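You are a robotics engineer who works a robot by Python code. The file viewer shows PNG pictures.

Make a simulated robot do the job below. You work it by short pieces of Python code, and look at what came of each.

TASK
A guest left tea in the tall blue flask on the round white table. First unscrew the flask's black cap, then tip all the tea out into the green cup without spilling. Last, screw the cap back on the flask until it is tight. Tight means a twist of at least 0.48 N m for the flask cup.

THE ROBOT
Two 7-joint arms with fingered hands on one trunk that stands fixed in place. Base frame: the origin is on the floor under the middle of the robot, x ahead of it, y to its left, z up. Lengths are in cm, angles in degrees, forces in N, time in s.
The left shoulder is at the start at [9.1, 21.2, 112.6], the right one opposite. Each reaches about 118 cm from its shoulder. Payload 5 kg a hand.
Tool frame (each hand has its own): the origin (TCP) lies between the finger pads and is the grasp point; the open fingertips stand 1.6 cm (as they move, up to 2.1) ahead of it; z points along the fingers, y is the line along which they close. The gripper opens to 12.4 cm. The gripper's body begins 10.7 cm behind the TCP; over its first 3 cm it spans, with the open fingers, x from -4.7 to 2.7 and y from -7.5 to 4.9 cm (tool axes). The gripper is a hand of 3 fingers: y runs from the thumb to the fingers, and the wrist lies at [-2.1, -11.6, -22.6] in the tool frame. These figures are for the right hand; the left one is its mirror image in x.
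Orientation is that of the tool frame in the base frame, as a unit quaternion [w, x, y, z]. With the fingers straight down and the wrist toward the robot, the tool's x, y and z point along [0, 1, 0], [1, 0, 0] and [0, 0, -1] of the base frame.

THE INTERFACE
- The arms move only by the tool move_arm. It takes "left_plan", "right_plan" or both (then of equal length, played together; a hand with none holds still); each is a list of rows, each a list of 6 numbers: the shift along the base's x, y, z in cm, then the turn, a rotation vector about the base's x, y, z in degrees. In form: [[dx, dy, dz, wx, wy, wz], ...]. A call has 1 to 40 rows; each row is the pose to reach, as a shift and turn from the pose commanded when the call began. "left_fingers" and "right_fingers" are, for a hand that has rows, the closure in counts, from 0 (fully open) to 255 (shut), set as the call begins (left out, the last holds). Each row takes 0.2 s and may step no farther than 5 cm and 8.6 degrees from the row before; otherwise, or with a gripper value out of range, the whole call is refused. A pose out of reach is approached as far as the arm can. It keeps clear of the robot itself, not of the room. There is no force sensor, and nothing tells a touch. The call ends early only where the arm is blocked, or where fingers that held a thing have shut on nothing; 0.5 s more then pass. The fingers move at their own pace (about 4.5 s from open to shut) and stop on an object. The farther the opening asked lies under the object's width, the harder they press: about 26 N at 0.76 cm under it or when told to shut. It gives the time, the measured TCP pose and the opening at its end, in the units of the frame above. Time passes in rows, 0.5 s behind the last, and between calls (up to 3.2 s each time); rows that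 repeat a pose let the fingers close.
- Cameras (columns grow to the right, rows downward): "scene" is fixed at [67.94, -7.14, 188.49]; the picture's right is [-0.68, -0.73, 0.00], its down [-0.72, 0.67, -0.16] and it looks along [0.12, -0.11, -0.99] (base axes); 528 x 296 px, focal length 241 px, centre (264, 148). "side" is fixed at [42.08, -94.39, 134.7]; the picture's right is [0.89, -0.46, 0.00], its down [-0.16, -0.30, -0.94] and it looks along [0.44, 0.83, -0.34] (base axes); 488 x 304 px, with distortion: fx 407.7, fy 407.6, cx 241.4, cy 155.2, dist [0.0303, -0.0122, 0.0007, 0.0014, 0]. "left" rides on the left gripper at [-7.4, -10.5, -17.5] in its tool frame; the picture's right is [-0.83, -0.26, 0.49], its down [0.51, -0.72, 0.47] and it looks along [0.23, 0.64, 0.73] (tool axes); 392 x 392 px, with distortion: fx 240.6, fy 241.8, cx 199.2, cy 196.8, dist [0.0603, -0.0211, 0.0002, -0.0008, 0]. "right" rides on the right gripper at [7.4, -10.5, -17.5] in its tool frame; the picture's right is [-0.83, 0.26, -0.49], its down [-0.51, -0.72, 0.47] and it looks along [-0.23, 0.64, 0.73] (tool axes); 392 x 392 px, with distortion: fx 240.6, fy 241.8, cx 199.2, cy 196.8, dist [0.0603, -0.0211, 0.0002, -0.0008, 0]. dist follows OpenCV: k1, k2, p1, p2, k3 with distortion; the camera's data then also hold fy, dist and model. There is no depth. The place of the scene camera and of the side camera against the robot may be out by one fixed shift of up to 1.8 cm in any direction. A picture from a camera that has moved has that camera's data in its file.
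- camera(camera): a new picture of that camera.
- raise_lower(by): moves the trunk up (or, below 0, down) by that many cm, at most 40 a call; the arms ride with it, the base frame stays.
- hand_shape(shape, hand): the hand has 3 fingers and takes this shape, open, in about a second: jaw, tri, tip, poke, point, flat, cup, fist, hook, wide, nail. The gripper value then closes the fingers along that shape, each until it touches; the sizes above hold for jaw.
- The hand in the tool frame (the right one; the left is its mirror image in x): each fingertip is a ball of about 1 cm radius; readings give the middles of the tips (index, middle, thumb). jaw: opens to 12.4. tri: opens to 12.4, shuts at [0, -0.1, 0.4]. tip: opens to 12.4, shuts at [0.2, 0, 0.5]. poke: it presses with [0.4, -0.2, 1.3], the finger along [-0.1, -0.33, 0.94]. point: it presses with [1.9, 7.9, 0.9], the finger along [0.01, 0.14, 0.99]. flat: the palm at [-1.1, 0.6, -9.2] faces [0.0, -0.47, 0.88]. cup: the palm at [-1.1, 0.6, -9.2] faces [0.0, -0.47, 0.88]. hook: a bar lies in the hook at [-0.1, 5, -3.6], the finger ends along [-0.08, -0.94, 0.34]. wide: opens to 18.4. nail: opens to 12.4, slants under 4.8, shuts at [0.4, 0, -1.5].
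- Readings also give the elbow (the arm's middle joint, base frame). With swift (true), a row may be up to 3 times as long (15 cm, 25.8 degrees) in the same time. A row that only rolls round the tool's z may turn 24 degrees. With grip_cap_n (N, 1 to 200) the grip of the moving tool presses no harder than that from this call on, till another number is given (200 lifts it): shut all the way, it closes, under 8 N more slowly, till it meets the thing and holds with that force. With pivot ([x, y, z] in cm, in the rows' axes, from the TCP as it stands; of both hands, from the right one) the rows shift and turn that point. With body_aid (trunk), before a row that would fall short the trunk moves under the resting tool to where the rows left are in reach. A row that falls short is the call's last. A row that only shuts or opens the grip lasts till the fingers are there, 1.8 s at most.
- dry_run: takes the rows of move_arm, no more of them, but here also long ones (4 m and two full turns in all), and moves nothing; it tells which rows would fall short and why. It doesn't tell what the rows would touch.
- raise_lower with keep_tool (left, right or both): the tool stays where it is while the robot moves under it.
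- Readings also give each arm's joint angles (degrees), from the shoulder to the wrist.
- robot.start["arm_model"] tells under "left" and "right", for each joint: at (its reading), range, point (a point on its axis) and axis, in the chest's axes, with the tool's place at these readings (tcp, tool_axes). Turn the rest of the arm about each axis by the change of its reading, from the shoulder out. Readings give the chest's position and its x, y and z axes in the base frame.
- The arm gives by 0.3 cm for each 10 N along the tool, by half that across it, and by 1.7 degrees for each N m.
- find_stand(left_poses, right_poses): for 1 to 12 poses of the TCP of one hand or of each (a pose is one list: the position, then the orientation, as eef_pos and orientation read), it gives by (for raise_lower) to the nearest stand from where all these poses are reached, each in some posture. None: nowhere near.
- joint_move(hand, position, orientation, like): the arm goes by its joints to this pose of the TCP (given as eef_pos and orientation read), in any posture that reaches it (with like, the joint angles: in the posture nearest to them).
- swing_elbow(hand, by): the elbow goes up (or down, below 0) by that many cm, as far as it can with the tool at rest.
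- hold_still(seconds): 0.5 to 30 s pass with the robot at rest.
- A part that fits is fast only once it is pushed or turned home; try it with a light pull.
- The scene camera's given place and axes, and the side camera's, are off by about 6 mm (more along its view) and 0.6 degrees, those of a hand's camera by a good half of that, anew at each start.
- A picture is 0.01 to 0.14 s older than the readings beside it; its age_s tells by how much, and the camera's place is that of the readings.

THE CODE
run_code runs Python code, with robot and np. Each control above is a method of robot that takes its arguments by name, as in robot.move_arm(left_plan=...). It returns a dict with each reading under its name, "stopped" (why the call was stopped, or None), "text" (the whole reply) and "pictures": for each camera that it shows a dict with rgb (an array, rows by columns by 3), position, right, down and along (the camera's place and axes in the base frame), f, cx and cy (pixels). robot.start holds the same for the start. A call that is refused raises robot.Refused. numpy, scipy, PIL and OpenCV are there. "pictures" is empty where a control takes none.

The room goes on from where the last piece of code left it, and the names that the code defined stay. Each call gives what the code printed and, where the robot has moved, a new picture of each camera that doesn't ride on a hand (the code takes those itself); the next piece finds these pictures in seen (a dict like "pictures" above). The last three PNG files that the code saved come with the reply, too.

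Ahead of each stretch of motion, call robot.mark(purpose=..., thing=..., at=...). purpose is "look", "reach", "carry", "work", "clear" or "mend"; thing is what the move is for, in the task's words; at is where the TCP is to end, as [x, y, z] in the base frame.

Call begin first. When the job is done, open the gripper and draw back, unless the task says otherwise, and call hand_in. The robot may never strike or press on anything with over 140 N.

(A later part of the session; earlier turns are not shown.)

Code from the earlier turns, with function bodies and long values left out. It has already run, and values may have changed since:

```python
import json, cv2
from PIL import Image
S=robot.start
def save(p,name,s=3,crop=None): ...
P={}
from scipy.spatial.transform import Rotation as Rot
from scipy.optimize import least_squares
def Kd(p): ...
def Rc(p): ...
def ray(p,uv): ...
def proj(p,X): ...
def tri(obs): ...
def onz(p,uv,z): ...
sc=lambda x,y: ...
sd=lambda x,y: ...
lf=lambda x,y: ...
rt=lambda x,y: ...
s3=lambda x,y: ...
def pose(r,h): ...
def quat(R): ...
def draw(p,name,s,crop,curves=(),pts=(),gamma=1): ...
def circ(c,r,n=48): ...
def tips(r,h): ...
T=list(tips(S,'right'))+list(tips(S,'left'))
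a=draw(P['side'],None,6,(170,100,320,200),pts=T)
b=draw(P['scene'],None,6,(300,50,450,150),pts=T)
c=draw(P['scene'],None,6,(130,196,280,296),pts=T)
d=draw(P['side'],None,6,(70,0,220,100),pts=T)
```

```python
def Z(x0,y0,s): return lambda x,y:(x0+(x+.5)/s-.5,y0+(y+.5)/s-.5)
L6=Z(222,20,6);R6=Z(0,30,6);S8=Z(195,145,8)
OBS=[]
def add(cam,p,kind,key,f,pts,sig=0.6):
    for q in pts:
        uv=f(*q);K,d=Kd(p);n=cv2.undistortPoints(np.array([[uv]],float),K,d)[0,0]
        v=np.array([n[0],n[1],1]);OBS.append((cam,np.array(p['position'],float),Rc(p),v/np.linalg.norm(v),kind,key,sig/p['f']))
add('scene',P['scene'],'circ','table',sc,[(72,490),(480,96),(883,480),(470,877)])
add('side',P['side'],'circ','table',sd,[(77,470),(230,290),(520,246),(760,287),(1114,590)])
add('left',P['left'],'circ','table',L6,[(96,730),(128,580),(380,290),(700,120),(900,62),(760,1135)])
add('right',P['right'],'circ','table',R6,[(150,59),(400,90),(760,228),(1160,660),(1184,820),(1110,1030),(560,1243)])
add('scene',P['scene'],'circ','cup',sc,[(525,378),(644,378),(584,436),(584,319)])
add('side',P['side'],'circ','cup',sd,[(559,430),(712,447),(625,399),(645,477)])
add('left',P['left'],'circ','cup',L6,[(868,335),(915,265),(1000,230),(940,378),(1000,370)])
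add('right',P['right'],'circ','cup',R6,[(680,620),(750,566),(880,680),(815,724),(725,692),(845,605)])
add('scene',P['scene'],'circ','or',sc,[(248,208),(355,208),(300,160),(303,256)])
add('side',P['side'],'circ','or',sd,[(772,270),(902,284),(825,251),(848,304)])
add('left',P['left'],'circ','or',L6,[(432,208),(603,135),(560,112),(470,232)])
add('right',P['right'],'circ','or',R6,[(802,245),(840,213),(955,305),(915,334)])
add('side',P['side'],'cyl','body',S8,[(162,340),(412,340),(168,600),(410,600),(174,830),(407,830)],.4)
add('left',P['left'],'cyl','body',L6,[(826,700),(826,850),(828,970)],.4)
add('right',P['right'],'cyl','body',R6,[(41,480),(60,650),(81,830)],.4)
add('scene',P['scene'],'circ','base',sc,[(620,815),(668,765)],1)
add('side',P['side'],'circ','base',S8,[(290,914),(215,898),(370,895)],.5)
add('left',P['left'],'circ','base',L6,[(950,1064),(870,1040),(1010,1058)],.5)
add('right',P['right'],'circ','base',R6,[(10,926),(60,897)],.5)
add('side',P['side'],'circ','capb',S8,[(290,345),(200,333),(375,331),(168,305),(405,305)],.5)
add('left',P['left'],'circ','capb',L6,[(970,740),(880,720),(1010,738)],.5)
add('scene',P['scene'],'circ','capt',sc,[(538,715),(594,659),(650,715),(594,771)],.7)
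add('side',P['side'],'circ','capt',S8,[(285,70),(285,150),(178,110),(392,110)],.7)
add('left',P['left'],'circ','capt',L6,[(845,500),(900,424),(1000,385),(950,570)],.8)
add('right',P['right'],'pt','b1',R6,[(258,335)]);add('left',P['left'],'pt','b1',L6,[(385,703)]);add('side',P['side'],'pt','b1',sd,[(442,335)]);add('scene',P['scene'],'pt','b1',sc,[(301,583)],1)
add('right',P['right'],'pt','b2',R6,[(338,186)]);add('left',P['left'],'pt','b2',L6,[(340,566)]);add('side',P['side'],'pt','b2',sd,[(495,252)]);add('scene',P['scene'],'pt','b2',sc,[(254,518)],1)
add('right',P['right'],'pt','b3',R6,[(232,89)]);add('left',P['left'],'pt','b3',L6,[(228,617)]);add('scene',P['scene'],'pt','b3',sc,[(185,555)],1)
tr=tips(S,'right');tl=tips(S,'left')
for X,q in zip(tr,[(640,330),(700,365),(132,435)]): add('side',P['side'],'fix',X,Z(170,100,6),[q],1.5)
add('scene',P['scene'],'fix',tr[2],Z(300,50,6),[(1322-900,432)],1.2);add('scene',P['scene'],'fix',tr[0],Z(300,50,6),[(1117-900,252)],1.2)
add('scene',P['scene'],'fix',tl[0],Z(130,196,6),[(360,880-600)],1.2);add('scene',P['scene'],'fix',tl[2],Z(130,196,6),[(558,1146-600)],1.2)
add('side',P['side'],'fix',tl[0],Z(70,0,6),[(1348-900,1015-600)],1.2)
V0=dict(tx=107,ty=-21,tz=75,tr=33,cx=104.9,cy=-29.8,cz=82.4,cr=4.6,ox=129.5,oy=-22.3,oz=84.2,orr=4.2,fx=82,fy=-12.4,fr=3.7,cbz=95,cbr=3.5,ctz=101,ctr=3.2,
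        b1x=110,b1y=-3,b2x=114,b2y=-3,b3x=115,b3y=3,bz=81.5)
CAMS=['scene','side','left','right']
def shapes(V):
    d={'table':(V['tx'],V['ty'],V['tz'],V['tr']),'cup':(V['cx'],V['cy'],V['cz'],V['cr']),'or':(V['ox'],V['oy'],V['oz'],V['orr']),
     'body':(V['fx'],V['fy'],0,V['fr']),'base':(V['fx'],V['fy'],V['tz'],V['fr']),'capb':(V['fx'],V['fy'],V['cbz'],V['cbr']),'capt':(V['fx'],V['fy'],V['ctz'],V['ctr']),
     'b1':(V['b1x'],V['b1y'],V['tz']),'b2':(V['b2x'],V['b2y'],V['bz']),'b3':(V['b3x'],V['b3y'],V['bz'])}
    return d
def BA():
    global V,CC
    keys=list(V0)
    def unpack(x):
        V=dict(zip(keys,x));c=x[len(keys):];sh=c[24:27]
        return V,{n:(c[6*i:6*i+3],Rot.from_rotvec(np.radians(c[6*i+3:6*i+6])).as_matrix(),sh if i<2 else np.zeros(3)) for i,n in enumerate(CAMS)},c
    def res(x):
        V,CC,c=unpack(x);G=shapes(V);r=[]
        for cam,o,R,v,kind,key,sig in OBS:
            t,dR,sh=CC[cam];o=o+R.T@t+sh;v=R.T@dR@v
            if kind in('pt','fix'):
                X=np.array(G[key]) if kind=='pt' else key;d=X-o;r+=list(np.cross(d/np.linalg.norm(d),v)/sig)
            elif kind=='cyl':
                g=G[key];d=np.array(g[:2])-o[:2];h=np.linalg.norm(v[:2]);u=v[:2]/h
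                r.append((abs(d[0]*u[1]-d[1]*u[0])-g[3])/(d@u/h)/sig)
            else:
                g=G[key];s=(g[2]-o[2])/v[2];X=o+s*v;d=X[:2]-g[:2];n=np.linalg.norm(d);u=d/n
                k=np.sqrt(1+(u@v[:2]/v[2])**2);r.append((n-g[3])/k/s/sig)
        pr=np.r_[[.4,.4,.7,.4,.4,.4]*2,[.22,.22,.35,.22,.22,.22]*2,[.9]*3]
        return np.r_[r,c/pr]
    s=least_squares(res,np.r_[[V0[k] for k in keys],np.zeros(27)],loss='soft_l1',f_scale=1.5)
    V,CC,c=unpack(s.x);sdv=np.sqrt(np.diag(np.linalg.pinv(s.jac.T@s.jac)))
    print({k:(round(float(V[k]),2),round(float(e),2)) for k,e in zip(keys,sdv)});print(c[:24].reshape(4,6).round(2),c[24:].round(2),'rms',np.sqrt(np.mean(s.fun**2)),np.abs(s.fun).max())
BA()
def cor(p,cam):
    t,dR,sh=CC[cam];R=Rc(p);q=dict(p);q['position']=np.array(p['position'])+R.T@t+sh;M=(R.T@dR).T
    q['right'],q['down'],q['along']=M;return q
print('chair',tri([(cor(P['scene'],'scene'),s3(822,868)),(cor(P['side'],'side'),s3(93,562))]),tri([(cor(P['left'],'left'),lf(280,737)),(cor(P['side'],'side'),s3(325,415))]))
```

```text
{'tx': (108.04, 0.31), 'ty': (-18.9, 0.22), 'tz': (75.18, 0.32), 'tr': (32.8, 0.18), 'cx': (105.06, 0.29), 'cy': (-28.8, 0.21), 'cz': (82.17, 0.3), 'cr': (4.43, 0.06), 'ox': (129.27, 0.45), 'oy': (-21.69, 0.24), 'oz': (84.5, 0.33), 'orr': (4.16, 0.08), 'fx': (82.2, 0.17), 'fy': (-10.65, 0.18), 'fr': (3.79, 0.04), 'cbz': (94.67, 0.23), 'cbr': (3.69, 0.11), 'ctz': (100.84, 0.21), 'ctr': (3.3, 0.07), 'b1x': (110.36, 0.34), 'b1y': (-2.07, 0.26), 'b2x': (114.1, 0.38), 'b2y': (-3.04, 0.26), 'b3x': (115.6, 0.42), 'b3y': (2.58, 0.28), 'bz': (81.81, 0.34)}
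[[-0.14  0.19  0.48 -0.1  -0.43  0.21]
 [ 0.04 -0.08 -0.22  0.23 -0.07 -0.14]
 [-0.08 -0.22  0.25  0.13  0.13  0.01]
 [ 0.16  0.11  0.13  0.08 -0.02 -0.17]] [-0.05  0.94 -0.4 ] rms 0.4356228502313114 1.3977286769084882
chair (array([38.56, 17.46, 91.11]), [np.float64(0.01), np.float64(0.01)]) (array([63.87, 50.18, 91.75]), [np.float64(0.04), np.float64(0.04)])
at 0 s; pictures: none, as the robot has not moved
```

```python
AM=S['arm_model']
def fk(h,q,r=None):
    r=r or S;m=AM[h];R=np.eye(3);t=np.zeros(3);pts=[]
    for i in range(7):
        a=np.array(m['axis'][i]);p=np.array(m['point'][i]);pts.append(R@p+t)
        Ri=Rot.from_rotvec(a/np.linalg.norm(a)*np.radians(q[i]-m['at'][i])).as_matrix()
        t=t+R@(p-Ri@p);R=R@Ri
    C=np.array(r['chest axes']).T;c=np.array(r['chest position'])
    return C@(R@np.array(m['tcp'])+t)+c,Rot.from_matrix(C@R@np.array(m['tool_axes']).T),np.array(pts)@C.T+c
print(fk('left',S['left_joint angles']))
F=np.array([82.2,-10.65]);CUP=np.array([105.05,-28.8,82.2]);TZ=75.15
def Rz(a): return Rot.from_euler('z',a,degrees=True)
DOWN=Rot.from_matrix(np.array([[0,1,0],[1,0,0],[0,0,-1.]]).T)
def Rside(hd): return Rz(hd)*Rot.from_matrix(np.array([[0,0,1],[0,-1,0],[1,0,0.]]).T)
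CMD={h:pose(S,h) for h in('left','right')}
def rows(h,poses):
    p0,R0=CMD[h];return [list(map(float,np.r_[np.array(p)-p0,np.degrees((R*R0.inv()).as_rotvec())])) for p,R in poses]
def interp(a,b,n,ease=False):
    out=[]
    rv=(b[1]*a[1].inv()).as_rotvec()
    for i in range(1,n+1):
        s=i/n
        if ease: s=s*s*(3-2*s)
        out.append((np.array(a[0])*(1-s)+np.array(b[0])*s,Rot.from_rotvec(rv*s)*a[1]))
    return out
for sgn in (1,-1):
    ps=[(np.r_[F,98],Rz(sgn*a)*DOWN) for a in range(0,300,15)]
    print(sgn,robot.dry_run(left_plan=rows('left',ps))['text'])
for hd in (40,57,70):
    ps=interp(CMD['right'],(np.r_[F,86],Rside(hd)),4)
    d=robot.dry_run(right_plan=rows('right',ps));print(hd,d)
```

```text
(array([ 63.90175964,  20.34657003, 119.28458611]), Rotation.from_matrix(array([[-1.03488170e-03,  9.99998698e-01, -1.23826157e-03],
                            [ 9.99999429e-01,  1.03455182e-03, -2.67013757e-04],
                            [-2.65732364e-04, -1.23853719e-03, -9.99999198e-01]])), array([[  9.032442  ,  12.8704    , 112.647     ],
       [  9.030766  ,  21.2504    , 112.647     ],
       [ 17.22494851,  32.93362686, 114.16036242],
       [ 38.55553208,  58.37255139, 119.83783457],
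       [ 44.93178282,  47.98039068, 127.83514658],
       [ 52.3502399 ,  22.4818152 , 141.84753678],
       [ 55.64869054,  22.4836604 , 137.45097174]]))
1 left hand would fall short: row 11, 12, 13, 14 (row 11: joint 3, 6 at its end (1 is at the shoulder); short by 0.1 cm and 15.0 degrees; another posture of the arm reaches the last pose; with body_aid the robot looks for a place from which the rows are in reach)
left fingertips at the last pose, as now bent (base frame): [[83.2, -17.7, 97.5], [85.6, -17.0, 97.4], [80.4, -3.6, 97.7]]
-1 left hand would fall short: row 13, 14, 15, 16 (row 13: joint 3, 6, 7 at its end (1 is at the shoulder); short by 0.2 cm and 43.0 degrees; another posture of the arm reaches the last pose; with body_aid the robot looks for a place from which the rows are in reach)
left fingertips at the last pose, as now bent (base frame): [[84.9, -4.0, 97.5], [82.5, -3.3, 97.4], [80.4, -17.6, 97.7]]
40 {'stopped': None, 'text': 'right hand would fall short: row 4 (row 4: joint 1, 7 at its end (1 is at the shoulder); short by 9.7 cm and 22.0 degrees; another posture of the arm reaches the last pose; with body_aid the robot looks for a place from which the rows are in reach)\nright fingertips at the last pose, as now bent (base frame): [[87.1, -15.9, 86.9], [87.2, -15.9, 84.4], [77.7, -5.0, 86.0]]', 'right hand would fall short': 'row 4 (row 4: joint 1, 7 at its end (1 is at the shoulder); short by 9.7 cm and 22.0 degrees; another posture of the arm reaches the last pose; with body_aid the robot looks for a place from which the rows are in reach)', 'right fingertips at the last pose, as now bent (base frame)': [[87.1, -15.9, 86.9], [87.2, -15.9, 84.4], [77.7, -5.0, 86.0]], 'pictures': {}}
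57 {'stopped': None, 'text': 'every row is in reach\nright fingertips at the last pose, as now bent (base frame): [[88.4, -14.2, 86.9], [88.5, -14.2, 84.4], [76.3, -6.6, 86.0]]', 'every row is in reach': '', 'right fingertips at the last pose, as now bent (base frame)': [[88.4, -14.2, 86.9], [88.5, -14.2, 84.4], [76.3, -6.6, 86.0]], 'pictures': {}}
70 {'stopped': None, 'text': 'every row is in reach\nright fingertips at the last pose, as now bent (base frame): [[89.0, -12.7, 86.9], [89.1, -12.7, 84.4], [75.5, -8.0, 86.0]]', 'every row is in reach': '', 'right fingertips at the last pose, as now bent (base frame)': [[89.0, -12.7, 86.9], [89.1, -12.7, 84.4], [75.5, -8.0, 86.0]], 'pictures': {}}
at 0 s; pictures: scene, side
```

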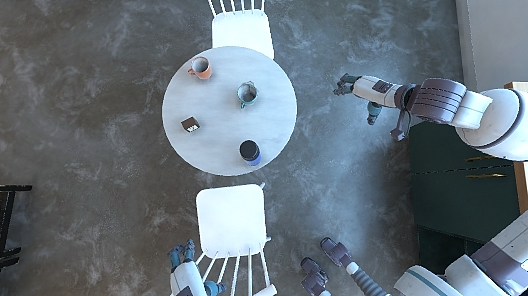

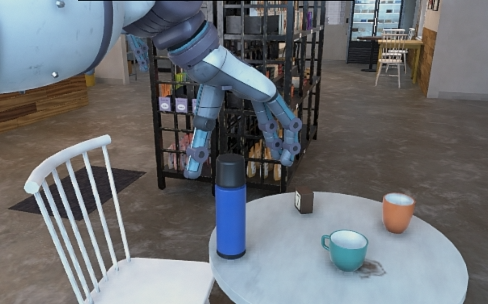

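```python
def ik(h,q0,p,R,r=None,w=0.002):
    lo,hi=np.array(AM[h]['range']).T
    def f(q):
        a,B,_=fk(h,q,r);return np.r_[a-p,np.degrees((B*R.inv()).as_rotvec())*.5,w*(q-q0)]
    s=least_squares(f,np.clip(q0,lo+.01,hi-.01),bounds=(lo,hi));return s.x,np.abs(s.fun[:6]).max()
def track(h,ps,r=None,every=3):
    r=r or S;q=np.array(r[h+'_joint angles'],float)
    for i,(p,R) in enumerate(ps):
        q,e=ik(h,q,p,R,r)
        if i%every==every-1 or i==len(ps)-1:
            pts=fk(h,q,r)[2];print(i,np.round(p,1),q.round(0),round(e,2),'elb',pts[3].round(0),'wr',pts[5].round(0))
def pourpose(hd,axh,th,lip,Lh=13,rn=2.4):
    ax=np.array([np.cos(np.radians(axh)),np.sin(np.radians(axh)),0]);d=np.cross([0,0,1],ax)
    Rt=Rot.from_rotvec(-ax*np.radians(th))
    return np.array(lip)-Rt.apply(d*rn+[0,0,Lh]),Rt*Rside(hd)
hd=65
g=(np.r_[F,86],Rside(hd));pre=(g[0]-Rside(hd).apply([0,0,10]),g[1])
ps=interp(CMD['right'],pre,15)+interp(pre,g,3)
for hd2,axh in((55,20),(45,10),(65,30)):
    pp=interp(g,pourpose(hd2,axh,40,CUP+[0,0,14]),6)+[pourpose(hd2,axh,t,CUP+[0,0,max(4,14-(t-40)/4)]) for t in range(50,131,10)]
    print(hd2,robot.dry_run(right_plan=rows('right',ps+pp))['text'])
    if hd2==55: track('right',ps+pp)
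for a0 in(-160,-150,-140):
    pl=interp(CMD['left'],(np.r_[F,107],Rz(a0)*DOWN),12)+[(np.r_[F,98],Rz(a)*DOWN) for a in np.linspace(a0,140,27)]
    print(a0,robot.dry_run(left_plan=rows('left',pl))['text'])
track('left',pl)
```

```text
55 every row is in reach
right fingertips at the last pose, as now bent (base frame): [[110.6, -31.2, 100.0], [111.4, -32.9, 101.7], [105.5, -41.7, 91.8]]
2 [ 69.5 -39.3 108.2] [ 20. 107.  23. 114.  96. -48.  45.] 0.0 elb [ 16. -66. 127.] wr [ 56. -47. 128.]
5 [ 71.6 -34.4 102.6] [ 11. 104.  23. 117.  91. -30.  59.] 0.0 elb [ 17. -67. 123.] wr [ 56. -47. 119.]
8 [ 73.7 -29.5  97.1] [-14. 102.  36. 118.  62. -12.  94.] 0.0 elb [ 20. -67. 119.] wr [ 56. -45. 108.]
11 [ 75.9 -24.6  91.5] [-66. 104.  81. 117. -14. -12. 172.] 0.86 elb [ 23. -67. 110.] wr [ 57. -41.  97.]
14 [ 78.  -19.7  86. ] [-66. 111.  80. 115.  -3. -17. 172.] 6.74 elb [ 29. -65. 108.] wr [ 60. -36.  96.]
17 [ 82.2 -10.6  86. ] [-66. 122.  81. 112.  -3. -25. 172.] 6.73 elb [ 37. -60. 107.] wr [ 64. -27.  95.]
20 [ 95.4 -24.5  86.9] [-66. 123.  82.  92. -18. -16. 172.] 4.94 elb [ 38. -59. 107.] wr [ 74. -37.  94.]
23 [108.5 -38.4  87.8] [-66. 131.  86.  66. -34.  -7. 172.] 5.05 elb [ 42. -55. 106.] wr [ 84. -46.  96.]
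26 [109.5 -41.1  86.5] [-66. 131.  81.  65. -63. -16. 172.] 5.01 elb [ 43. -55. 106.] wr [ 84. -46.  93.]
29 [109.3 -40.4  90.8] [-63. 131.  79.  63. -90. -19. 172.] 2.34 elb [ 43. -55. 108.] wr [ 85. -48.  95.]
32 [107.9 -36.7  96.4] [-50. 132.  63.  70. -86. -21. 147.] 0.0 elb [ 43. -55. 114.] wr [ 84. -45. 100.]
45 every row is in reach
right fingertips at the last pose, as now bent (base frame): [[110.1, -32.1, 100.0], [110.6, -34.0, 101.7], [103.3, -41.6, 91.8]]
65 right hand would fall short: row 25, 26, 27, 28 (row 25: joint 1, 2 at its end (1 is at the shoulder); short by 0.8 cm and 5.0 degrees; another posture of the arm reaches the last pose; with body_aid the robot looks for a place from which the rows are in reach)
right fingertips at the last pose, as now bent (base frame): [[110.9, -30.2, 100.0], [112.0, -31.8, 101.7], [107.8, -41.5, 91.8]]
-160 every row is in reach
left fingertips at the last pose, as now bent (base frame): [[77.4, -5.3, 97.5], [75.8, -7.3, 97.4], [87.8, -15.2, 97.7]]
-150 every row is in reach
left fingertips at the last pose, as now bent (base frame): [[77.4, -5.3, 97.5], [75.8, -7.3, 97.4], [87.8, -15.2, 97.7]]
-140 every row is in reach
left fingertips at the last pose, as now bent (base frame): [[77.4, -5.3, 97.5], [75.8, -7.3, 97.4], [87.8, -15.2, 97.7]]
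2 [ 68.5  12.5 116.3] [127.  48. -59. 112.  86. -87.  29.] 0.0 elb [ 43.  55. 116.] wr [ 60.  21. 139.]
5 [ 73.1   4.8 113.2] [122.  37. -58.  97.  98. -84.  -8.] 0.0 elb [ 49.  47. 113.] wr [ 71.  16. 136.]
8 [ 77.6  -2.9 110.1] [121.  21. -58.  75. 107. -95. -46.] 0.0 elb [ 55.  35. 112.] wr [ 83.   8. 133.]
11 [ 82.2 -10.6 107. ] [ 126.   -1.  -61.   39.  108. -113.  -88.] 0.0 elb [ 57.  18. 116.] wr [ 92.  -5. 130.]
14 [ 82.2 -10.6  98. ] [116.   9. -61.  58. 104. -96. -67.] 0.0 elb [ 57.  25. 108.] wr [ 90.  -1. 121.]
17 [ 82.2 -10.6  98. ] [114.  17. -62.  74.  93. -79. -32.] 0.0 elb [ 55.  32. 106.] wr [ 84.   1. 121.]
20 [ 82.2 -10.6  98. ] [114.  21. -66.  87.  74. -73.   8.] 0.0 elb [ 54.  35. 106.] wr [ 77.  -0. 121.]
23 [ 82.2 -10.6  98. ] [115.  19. -69.  93.  55. -83.  46.] 0.0 elb [ 55.  34. 107.] wr [ 72.  -4. 121.]
26 [ 82.2 -10.6  98. ] [ 117.   14.  -71.   91.   45. -101.   76.] 0.0 elb [ 56.  29. 108.] wr [ 70. -11. 121.]
29 [ 82.2 -10.6  98. ] [ 123.    7.  -78.   82.   51. -115.  106.] 0.0 elb [ 57.  24. 112.] wr [ 72. -17. 121.]
32 [ 82.2 -10.6  98. ] [ 136.   -0.  -99.   67.   80. -115.  136.] 0.0 elb [ 56.  17. 122.] wr [ 77. -21. 121.]
35 [ 82.2 -10.6  98. ] [ 143.  -10. -118.   49.  111. -115.  157.] 0.0 elb [ 54.  10. 126.] wr [ 84. -22. 121.]
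38 [ 82.2 -10.6  98. ] [ 145.  -19. -147.   33.  151. -115.  172.] 0.68 elb [ 52.   4. 126.] wr [ 89. -19. 121.]
at 0 s; pictures: scene, side
```

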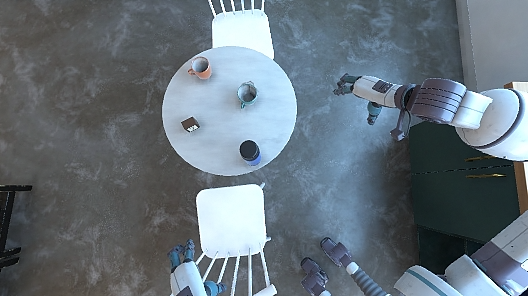

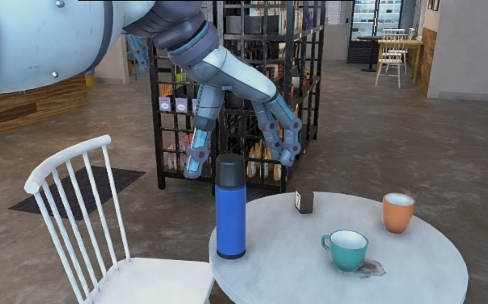

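```python
rng=np.random.default_rng(0)
def margin(h,q):
    lo,hi=np.array(AM[h]['range']).T;return np.minimum(q-lo,hi-q).min()
def sols(h,p,R,n=30,r=None):
    lo,hi=np.array(AM[h]['range']).T;out=[]
    for i in range(n):
        q,e=ik(h,rng.uniform(lo,hi),p,R,r,w=1e-4)
        if e<.1: out.append(q)
    return out
for hd in (35,50,65,85,100):
    print('hd',hd)
    ss=sols('right',np.r_[F,86.5],Rside(hd),16)
    for q in sorted(ss,key=lambda q:(q[5]>0,fk('right',q)[2][3][2])): print('  ',q.round(0),round(margin('right',q)),fk('right',q)[2][3].round(0))
```

```text
hd 35
   [ 40. -23.   8. 114.   8. -29.  59.] 0 [17. -3. 69.]
   [ 64.  39. -53. 114. -37. -59. 170.] 2 [ 30. -49.  80.]
   [  88.   46.  -83.  114.  -33.  -70. -172.] 0 [ 38. -53.  92.]
   [  96.   47.  -93.  114.  -31.  -74. -166.] 6 [ 40. -53.  96.]
   [ -48.  147.   41.  114.  -18.  -87. -137.] 0 [ 50. -45. 115.]
   [ -48.  147.   41.  114.  -18.  -87. -137.] 0 [ 50. -45. 115.]
   [ 40.  -4.  -6. 114. 164.  30. -80.] 0 [ 17. -17.  66.]
   [ 113.   44. -115.  114.  153.   80.   26.] 11 [ 45. -52. 104.]
hd 50
   [ 45. -23.  18. 112.  37. -45.  35.] 0 [21. -3. 70.]
   [ 64.  45. -51. 112. -33. -38. 172.] 0 [ 29. -53.  83.]
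   [ 64.  45. -51. 112. -33. -38. 172.] 0 [ 29. -53.  83.]
   [  42.    7.   -6.  112. -164.   29.  -96.] 0 [ 19. -27.  66.]
   [  45.  -23.   18.  112. -143.   45. -145.] 0 [21. -3. 70.]
   [ 49.  30. -26. 112. 164.  29. -43.] 0 [ 23. -43.  73.]
   [ 63.  44. -49. 112. 148.  38.  -9.] 16 [ 28. -53.  82.]
   [-66. 130.  65. 112. 143.  60.  31.] 0 [ 42. -56. 105.]
   [-63. 131.  62. 112. 143.  61.  33.] 3 [ 42. -55. 107.]
   [ 128.   44. -133.  112.  145.   67.   42.] 14 [ 46. -52. 112.]
hd 65
   [ 45.  12.  -4. 107.  53. -33.  56.] 35 [ 22. -31.  67.]
   [  72.   52.  -58.  107.  -40.  -20. -172.] 0 [ 30. -57.  88.]
   [ 108.   55. -106.  107.  -54.  -38. -138.] 34 [ 38. -58. 103.]
   [ -38.  147.   23.  107.  -48.  -65. -111.] 0 [ 49. -46. 122.]
   [  47.   24.  -14.  107. -134.   24. -107.] 30 [ 22. -39.  70.]
   [  53.   38.  -29.  107. -164.   15.  -64.] 0 [ 25. -49.  77.]
   [ 61.  45. -42. 107. 164.  15. -24.] 0 [ 27. -53.  82.]
   [ 83.  55. -73. 107. 132.  25.  23.] 32 [ 33. -58.  93.]
   [ 86.  55. -76. 107. 131.  27.  25.] 33 [ 33. -58.  94.]
   [ 96.  56. -90. 107. 128.  31.  34.] 36 [ 35. -59.  98.]
   [ 111.   54. -109.  107.  126.   39.   44.] 37 [ 39. -58. 104.]
   [ 114.   54. -113.  107.  126.   40.   45.] 34 [ 39. -58. 106.]
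   [-43. 140.  32. 107. 129.  59.  63.] 7 [ 47. -50. 118.]
hd 85
   [ 53.   3.  10.  96.  75. -62.  29.] 26 [ 28. -24.  69.]
   [ 53.   5.   8.  96.  77. -60.  30.] 28 [ 28. -26.  69.]
   [ 54.  -0.  14.  96.  72. -66.  28.] 23 [ 29. -22.  69.]
   [ 66. -23.  42.  96.  52. -90.  15.] 0 [35. -5. 76.]
   [ 66. -23.  42.  96.  52. -90.  15.] 0 [35. -5. 76.]
   [ 62.  42. -35.  96. 120. -19.  20.] 44 [ 29. -52.  82.]
   [  81.   53.  -64.   96. -164.  -12.  -43.] 0 [ 33. -57.  92.]
   [ 129.   48. -134.   96.  -92.  -40.  -90.] 13 [ 43. -55. 113.]
   [-39. 147.  21.  96. -77. -59. -87.] 0 [ 49. -46. 122.]
   [ 74.  50. -55.  96. -13.  12. 163.] 9 [ 32. -56.  89.]
   [ 81.  53. -66.  96.  19.  12. 135.] 37 [ 33. -57.  92.]
   [ 90.  55. -78.  96.  45.  15. 113.] 48 [ 35. -58.  96.]
   [ 94.  55. -83.  96.  52.  17. 108.] 48 [ 35. -58.  98.]
   [-50. 133.  44.  96.  90.  42.  90.] 14 [ 44. -54. 114.]
hd 100
   [ 61.   1.  16.  85.  79. -81.  21.] 24 [ 34. -23.  72.]
   [ 60.  10.   5.  85.  90. -70.  22.] 33 [ 33. -30.  72.]
   [  99.   51.  -87.   85. -164.  -33.  -35.] 0 [ 39. -56.  99.]
   [ 113.   50. -108.   85. -142.  -37.  -50.] 22 [ 41. -56. 105.]
   [ 113.   50. -109.   85. -141.  -37.  -51.] 23 [ 42. -56. 105.]
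   [ -59.  132.   58.   85. -130.  -41.  -57.] 7 [ 43. -54. 109.]
   [ -42.  147.   24.   85. -101.  -60.  -69.] 0 [ 50. -46. 119.]
   [  60.   22.  -10.   85.  -76.   58. -159.] 13 [ 32. -39.  74.]
   [  69.   40.  -36.   85.  -47.   40. -172.] 0 [ 33. -50.  83.]
   [  69.   40.  -36.   85.  -47.   40. -172.] 0 [ 33. -50.  83.]
   [ 84.  49. -64.  85. -12.  32. 165.] 7 [ 36. -55.  92.]
   [ 99.  51. -87.  85.  16.  33. 145.] 27 [ 39. -56.  99.]
   [-42. 147.  24.  85.  79.  60. 111.] 0 [ 50. -46. 119.]
at 0 s; pictures: none, as the robot has not moved
```

```python
HD=62
g=(np.r_[F,86],Rside(HD));pre=(g[0]-Rside(HD).apply([0,0,11])+[0,0,1],g[1])
qpre,e=ik('right',np.array([100,56,-95,107,128,33,36.]),*pre);print(qpre.round(1),e)
q0=np.array(S['right_joint angles'])
for s in np.linspace(0,1,11):
    p,R,pts=fk('right',q0+(qpre-q0)*s);print(p.round(0),'finger',(p+R.apply([0,8,1])).round(0),'thumb',(p+R.apply([0,-8,1])).round(0),'elb',pts[3].round(0))
r_=dict(S);r_['right_joint angles']=qpre
for hd2,axh in((55,20),(45,10)):
    pp=interp(pre,g,3)+interp(g,pourpose(hd2,axh,40,CUP+[0,0,14]),6)+[pourpose(hd2,axh,t,CUP+[0,0,max(4,14-(t-40)/4)]) for t in range(50,131,10)]
    track('right',pp,r_)
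```

```text
[ 97.5  67.7 -94.6 113.6 119.7  33.4  43.1] 0.00020410082508578824
[ 67. -44. 114.] finger [ 75. -44. 113.] thumb [ 59. -44. 113.] elb [ 16. -65. 132.]
[ 68. -46. 110.] finger [ 76. -46. 109.] thumb [ 60. -45. 109.] elb [ 13. -66. 128.]
[ 69. -46. 106.] finger [ 77. -47. 106.] thumb [ 61. -45. 105.] elb [ 12. -68. 125.]
[ 70. -45. 103.] finger [ 78. -46. 103.] thumb [ 62. -43. 101.] elb [ 11. -68. 120.]
[ 71. -43. 100.] finger [ 79. -45. 100.] thumb [ 64. -41.  98.] elb [ 11. -69. 116.]
[ 73. -41.  97.] finger [ 80. -42.  98.] thumb [ 65. -37.  95.] elb [ 12. -69. 112.]
[ 74. -37.  94.] finger [ 82. -39.  95.] thumb [ 67. -33.  93.] elb [ 14. -69. 109.]
[ 75. -33.  92.] finger [ 83. -35.  93.] thumb [ 68. -29.  91.] elb [ 17. -68. 106.]
[ 76. -29.  90.] finger [ 84. -31.  91.] thumb [ 69. -24.  90.] elb [ 21. -67. 104.]
[ 77. -24.  89.] finger [ 84. -27.  89.] thumb [ 70. -20.  88.] elb [ 24. -66. 103.]
[ 77. -20.  87.] finger [ 85. -23.  87.] thumb [ 70. -16.  87.] elb [ 28. -64. 103.]
2 [ 82.2 -10.6  86. ] [100.  55. -96. 108. 130.  38.  33.] 0.0 elb [ 37. -58. 100.] wr [ 61. -25.  84.]
5 [ 95.4 -24.5  86.9] [105.  55. -94.  86. 111.  24.  41.] 0.0 elb [ 38. -58. 102.] wr [ 74. -38.  86.]
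8 [108.5 -38.4  87.8] [ 115.   43. -110.   51.   75.   28.   75.] 0.0 elb [ 46. -51. 106.] wr [ 86. -51.  88.]
11 [109.5 -41.1  86.5] [ 115.   42. -110.   47.   69.   30.   52.] 0.0 elb [ 46. -51. 106.] wr [ 87. -53.  89.]
14 [109.3 -40.4  90.8] [ 118.   47. -104.   56.   66.   23.   19.] 0.0 elb [ 44. -54. 108.] wr [ 86. -50.  95.]
17 [107.9 -36.7  96.4] [110.  50. -82.  70.  65.   8. -22.] 0.0 elb [ 41. -56. 105.] wr [ 84. -45. 100.]
2 [ 82.2 -10.6  86. ] [100.  55. -96. 108. 130.  38.  33.] 0.0 elb [ 37. -58. 100.] wr [ 61. -25.  84.]
5 [ 94.5 -24.7  86.9] [107.  56. -97.  91. 127.  29.  26.] 0.0 elb [ 37. -59. 103.] wr [ 72. -36.  87.]
8 [106.8 -38.8  87.8] [110.  49. -98.  64. 108.  23.  33.] 0.0 elb [ 42. -55. 104.] wr [ 83. -47.  88.]
11 [107.3 -41.6  86.5] [ 113.   49. -103.   62.  103.   24.   12.] 0.0 elb [ 42. -55. 105.] wr [ 83. -49.  89.]
14 [107.2 -41.   90.8] [ 121.   50. -109.   68.  114.   23.  -27.] 0.0 elb [ 42. -56. 110.] wr [ 83. -47.  95.]
17 [106.5 -37.1  96.4] [ 135.   48. -123.   78.  133.   28.  -67.] 0.0 elb [ 43. -55. 117.] wr [ 82. -41. 100.]
at 0 s; pictures: none, as the robot has not moved
```

```python
robot.mark(purpose='reach',thing='tall blue flask',at=[82.2,-10.65,86])
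r=robot.joint_move(hand='right',position=list(map(float,pre[0])),orientation=quat(pre[1]),like=list(map(float,qpre)))
print(r['text']);CMD['right']=pre
def cam(c): return robot.camera(camera=c)['pictures'][c]
def cams(): return {c:cam(c) for c in CAMS}
P1=cams()
def flaskc():
    G=shapes(V);return [circ(G[k],G[k][3]) for k in('base','capb','capt','cup')]
draw(cor(P1['right'],'right'),'a.png',3,None,flaskc(),tips(r,'right'));
```

```text
time_s: 4.5
left_eef_pos: [63.97, 20.18, 119.38]
left_orientation: [-0.001, 0.707, 0.707, 0.0]
left_width: 12.35
left_shape: jaw
left_fingertips: [[-0.93, 7.11, 0.41], [1.6, 7.11, 0.54], [0.03, -7.21, 0.21]]
left_joint angles: [134.6, 54.5, -61.4, 120.1, 80.0, -103.0, 60.7]
left_elbow: [38.76, 58.39, 119.8]
right_eef_pos: [77.09, -20.3, 87.03]
right_orientation: [-0.365, 0.606, 0.366, 0.605]
right_width: 12.39
right_shape: jaw
right_fingertips: [[0.89, 7.04, 0.45], [-1.57, 7.17, 0.56], [0.12, -7.19, 0.19]]
right_joint angles: [93.7, 67.8, -90.0, 113.7, 120.0, 32.0, 41.5]
right_elbow: [27.69, -64.27, 101.97]
trunk travel left (down, up): [-31.7, 24.6]
chest position: [7.39, 0.08, 113.77]
chest axes: [[0.8274, 0.0, -0.5616], [0.0, 1.0, 0.0], [0.5616, 0.0, 0.8274]]
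at 4 s; pictures: scene, side, a.png
```

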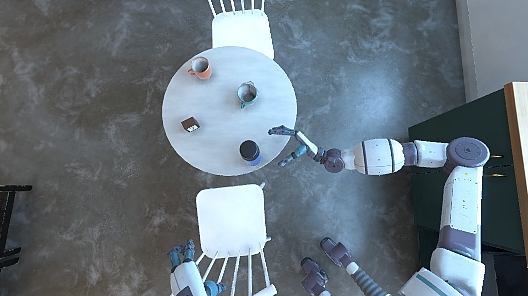

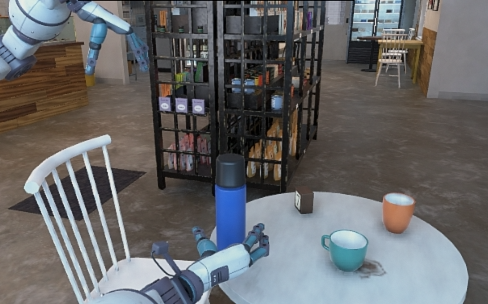

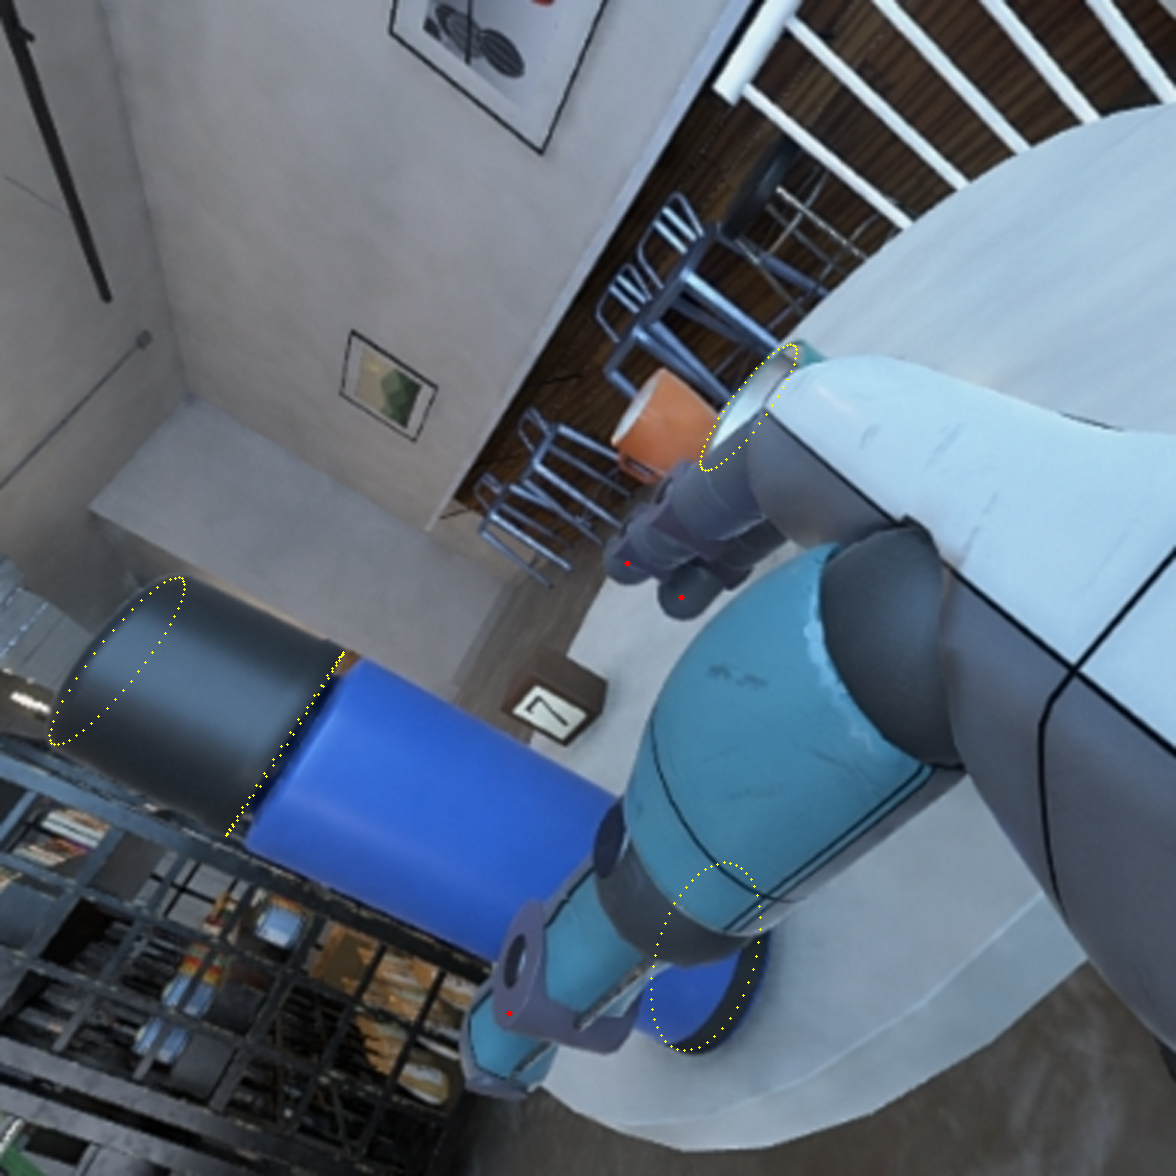

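```python
def rect(p,c,z0,z1,w=7,s=50,gamma=.7,grid=True):
    c=np.array(c[:2],float);d=c-np.array(p['position'][:2]);d/=np.linalg.norm(d);u=np.array([d[1],-d[0]])
    us=np.arange(-w,w,1/s);zs=np.arange(z1,z0,-1/s);U,Zz=np.meshgrid(us,zs)
    X=np.stack([c[0]+U*u[0],c[1]+U*u[1],Zz],-1).reshape(-1,3)
    m=projf(p,X).reshape(len(zs),len(us),2).astype(np.float32)
    im=(255*(p['rgb']/255.)**gamma).astype(np.uint8)
    o=cv2.remap(im,m[...,0],m[...,1],cv2.INTER_CUBIC)
    if grid:
        for z in range(int(np.ceil(z0)),int(z1)+1):
            cv2.putText(o,str(z),(0,int((z1-z)*s)+4),0,.45,(255,255,0),1)
            for a in range(-int(w),int(w)+1): cv2.circle(o,(int((a+w)*s),int((z1-z)*s)),2 if a==0 else 1,(255,0,0) if a==0 else (255,255,0),-1)
    return o
def projf(p,X):
    K,d=Kd(p);c=(X-p['position'])@Rc(p).T;x=c[:,0]/c[:,2];y=c[:,1]/c[:,2];r2=x*x+y*y;k=1+d[0]*r2+d[1]*r2*r2
    return np.c_[K[0,0]*(x*k+2*d[2]*x*y+d[3]*(r2+2*x*x))+K[0,2],K[1,1]*(y*k+d[2]*(r2+2*y*y)+2*d[3]*x*y)+K[1,2]]
add('right',P1['right'],'cyl','body',s3,[(380,667),(500,733),(600,787),(262,857),(380,909),(480,953)],.4)
add('right',P1['right'],'circ','base',s3,[(700,1051),(745,1015),(765,960)],.6)
add('right',P1['right'],'circ','table',s3,[(1150,106),(1000,167),(850,273),(900,1025),(1030,910)],.6)
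BA()
Image.fromarray(np.hstack([rect(cor(P1[c],c),(V['fx'],V['fy']),88,104,w=6) for c in('right','left','side')])).save('a.png')
```

```text
{'tx': (107.66, 0.26), 'ty': (-18.88, 0.16), 'tz': (74.89, 0.19), 'tr': (32.85, 0.16), 'cx': (104.95, 0.27), 'cy': (-28.76, 0.13), 'cz': (81.89, 0.22), 'cr': (4.43, 0.06), 'ox': (129.16, 0.41), 'oy': (-21.66, 0.16), 'oz': (84.15, 0.25), 'orr': (4.16, 0.08), 'fx': (82.15, 0.17), 'fy': (-10.6, 0.12), 'fr': (3.78, 0.03), 'cbz': (94.46, 0.17), 'cbr': (3.7, 0.11), 'ctz': (100.61, 0.16), 'ctr': (3.3, 0.07), 'b1x': (110.21, 0.31), 'b1y': (-2.05, 0.2), 'b2x': (114.0, 0.36), 'b2y': (-3.0, 0.21), 'b3x': (115.51, 0.39), 'b3y': (2.61, 0.23), 'bz': (81.46, 0.26)}
[[-0.18  0.16  0.55 -0.25 -0.26  0.18]
 [ 0.03 -0.09 -0.26  0.06 -0.17 -0.03]
 [-0.09 -0.15  0.39  0.01  0.22  0.07]
 [-0.02  0.12  0.3  -0.06 -0.03 -0.24]] [ 0.13  1.01 -0.36] rms 0.560942037952945 2.250846413360059
at 4 s; pictures: a.png
```

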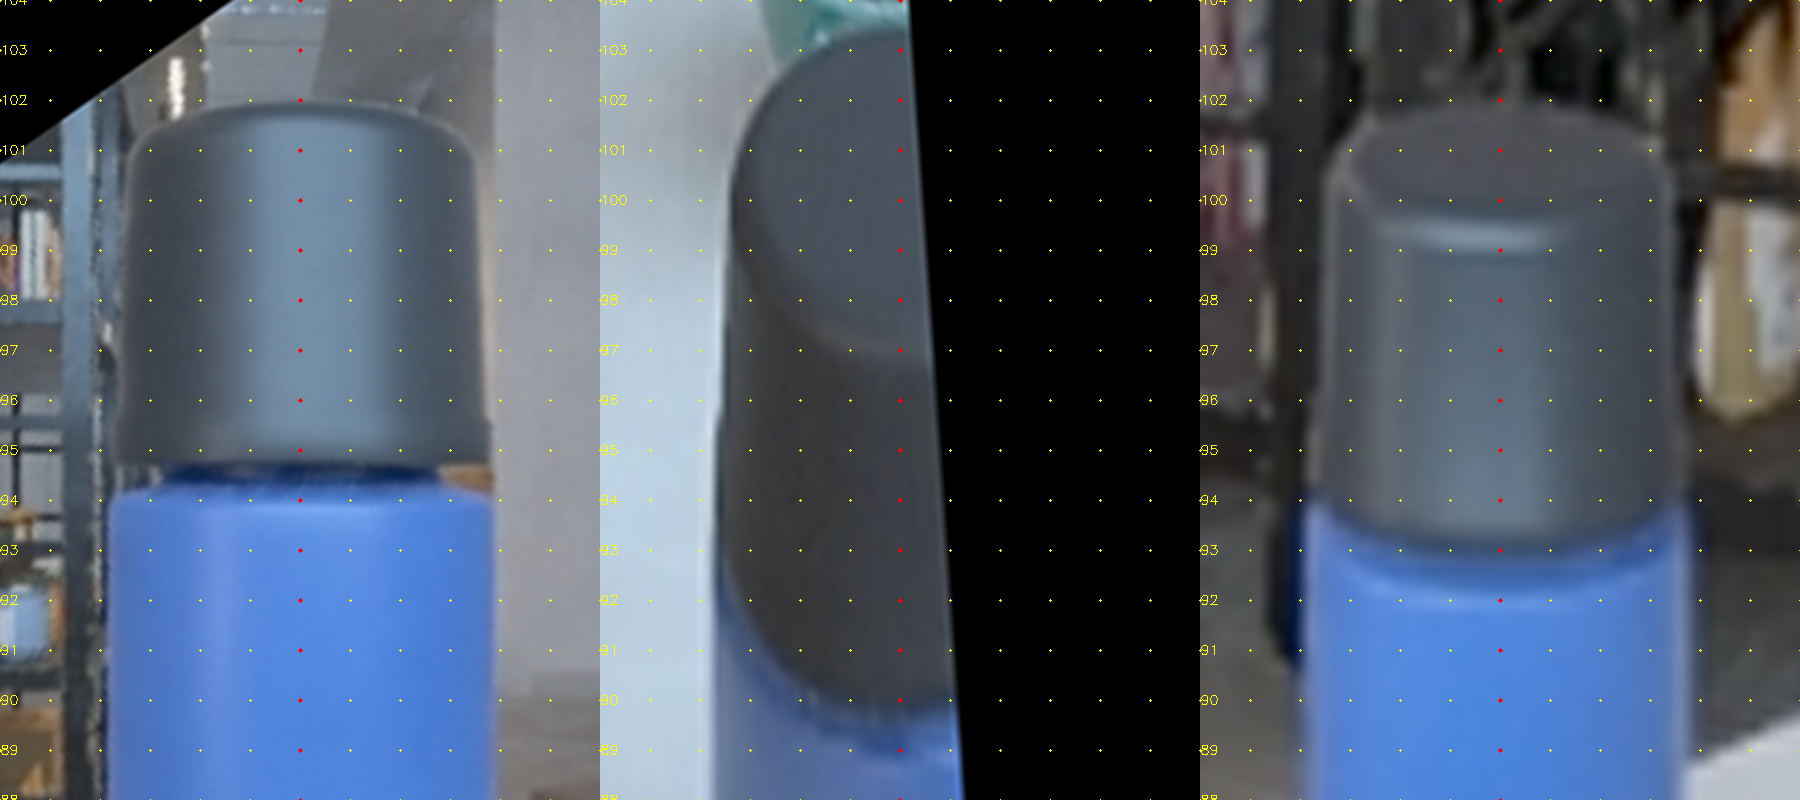

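```python
F=np.array([82.17,-10.62]);TZ=74.95;CUP=np.array([104.95,-28.76,82.0])
def show(r,hs=('left','right')):
    print('t',r['time_s'],'stopped',r['stopped'],'chest',r['chest position'])
    for h in hs:
        p,R=pose(r,h);print(h,p,'err',(p-CMD[h][0]).round(2),np.degrees((R*CMD[h][1].inv()).as_rotvec()).round(2),'w',r[h+'_width'],r[h+'_fingertips'],'\n   q',r[h+'_joint angles'],'elb',r[h+'_elbow'])
    for k in r:
        if k not in S: print(k,r[k])
def mv(left=None,right=None,lf=None,rf=None,**kw):
    global LAST
    n=max(len(left or []),len(right or []));a={}
    for h,ps,f in(('left',left,lf),('right',right,rf)):
        if ps:
            ps=list(ps)+[ps[-1]]*(n-len(ps));a[h+'_plan']=rows(h,ps)
            if f is not None:a[h+'_fingers']=int(f)
    r=robot.move_arm(**a,**kw)
    for h,ps in(('left',left),('right',right)):
        if ps: CMD[h]=(np.array(ps[-1][0],float),ps[-1][1])
    LAST=r;show(r);return r
def dry(left=None,right=None):
    n=max(len(left or []),len(right or []));a={}
    for h,ps in(('left',left),('right',right)):
        if ps: a[h+'_plan']=rows(h,list(ps)+[ps[-1]]*(n-len(ps)))
    t=robot.dry_run(**a)['text'];t=[l for l in t.split('\n') if 'fingertips at' not in l];print(t);return t[0].startswith('every')
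A0=-155
g=(np.r_[F,86]+Rside(HD).apply([0,0,0.]),Rside(HD))
pr_=interp(CMD['right'],g,12,True)
pl=interp(CMD['left'],(np.r_[F,106],Rz(A0)*DOWN),29,True)
if dry(pl,pr_): r=mv(pl,pr_,lf=45,rf=35)
P2=cams()
Image.fromarray(np.hstack([draw(cor(P2[c],c),None,2,None,flaskc(),tips(r,c)) for c in('left','right')])).save('a.png')
Image.fromarray(np.hstack([rect(cor(P2[c],c),F,88,104,w=6) for c in('right','left','side')])).save('b.png')
```

```text
['every row is in reach']
t 10.7 stopped None chest [7.42, 0.07, 113.74]
left [ 82.25 -10.5  105.8 ] err [ 0.08  0.12 -0.2 ] [0.03 0.25 0.16] w 10.27 [[-0.79, 6.19, 0.5], [1.5, 5.96, 0.54], [0.03, -6.22, 0.3]] 
   q [134.3, -3.8, -88.5, 30.5, 129.8, -115.3, -109.1] elb [55.88, 14.23, 120.77]
right [ 82.16 -10.61  85.94] err [-0.01  0.01 -0.06] [-0.11  0.03  0.23] w 10.86 [[0.81, 6.3, 0.58], [-1.46, 6.29, 0.49], [0.03, -6.5, 0.38]] 
   q [97.0, 55.1, -92.0, 108.3, 131.0, 36.1, 30.6] elb [36.11, -58.55, 98.71]
left joints allow a turn about the tool's z of [0.0, -270.0]
right joints allow a turn about the tool's z of [180.0, -290.0]
at 11 s; pictures: scene, side, a.png, b.png
```

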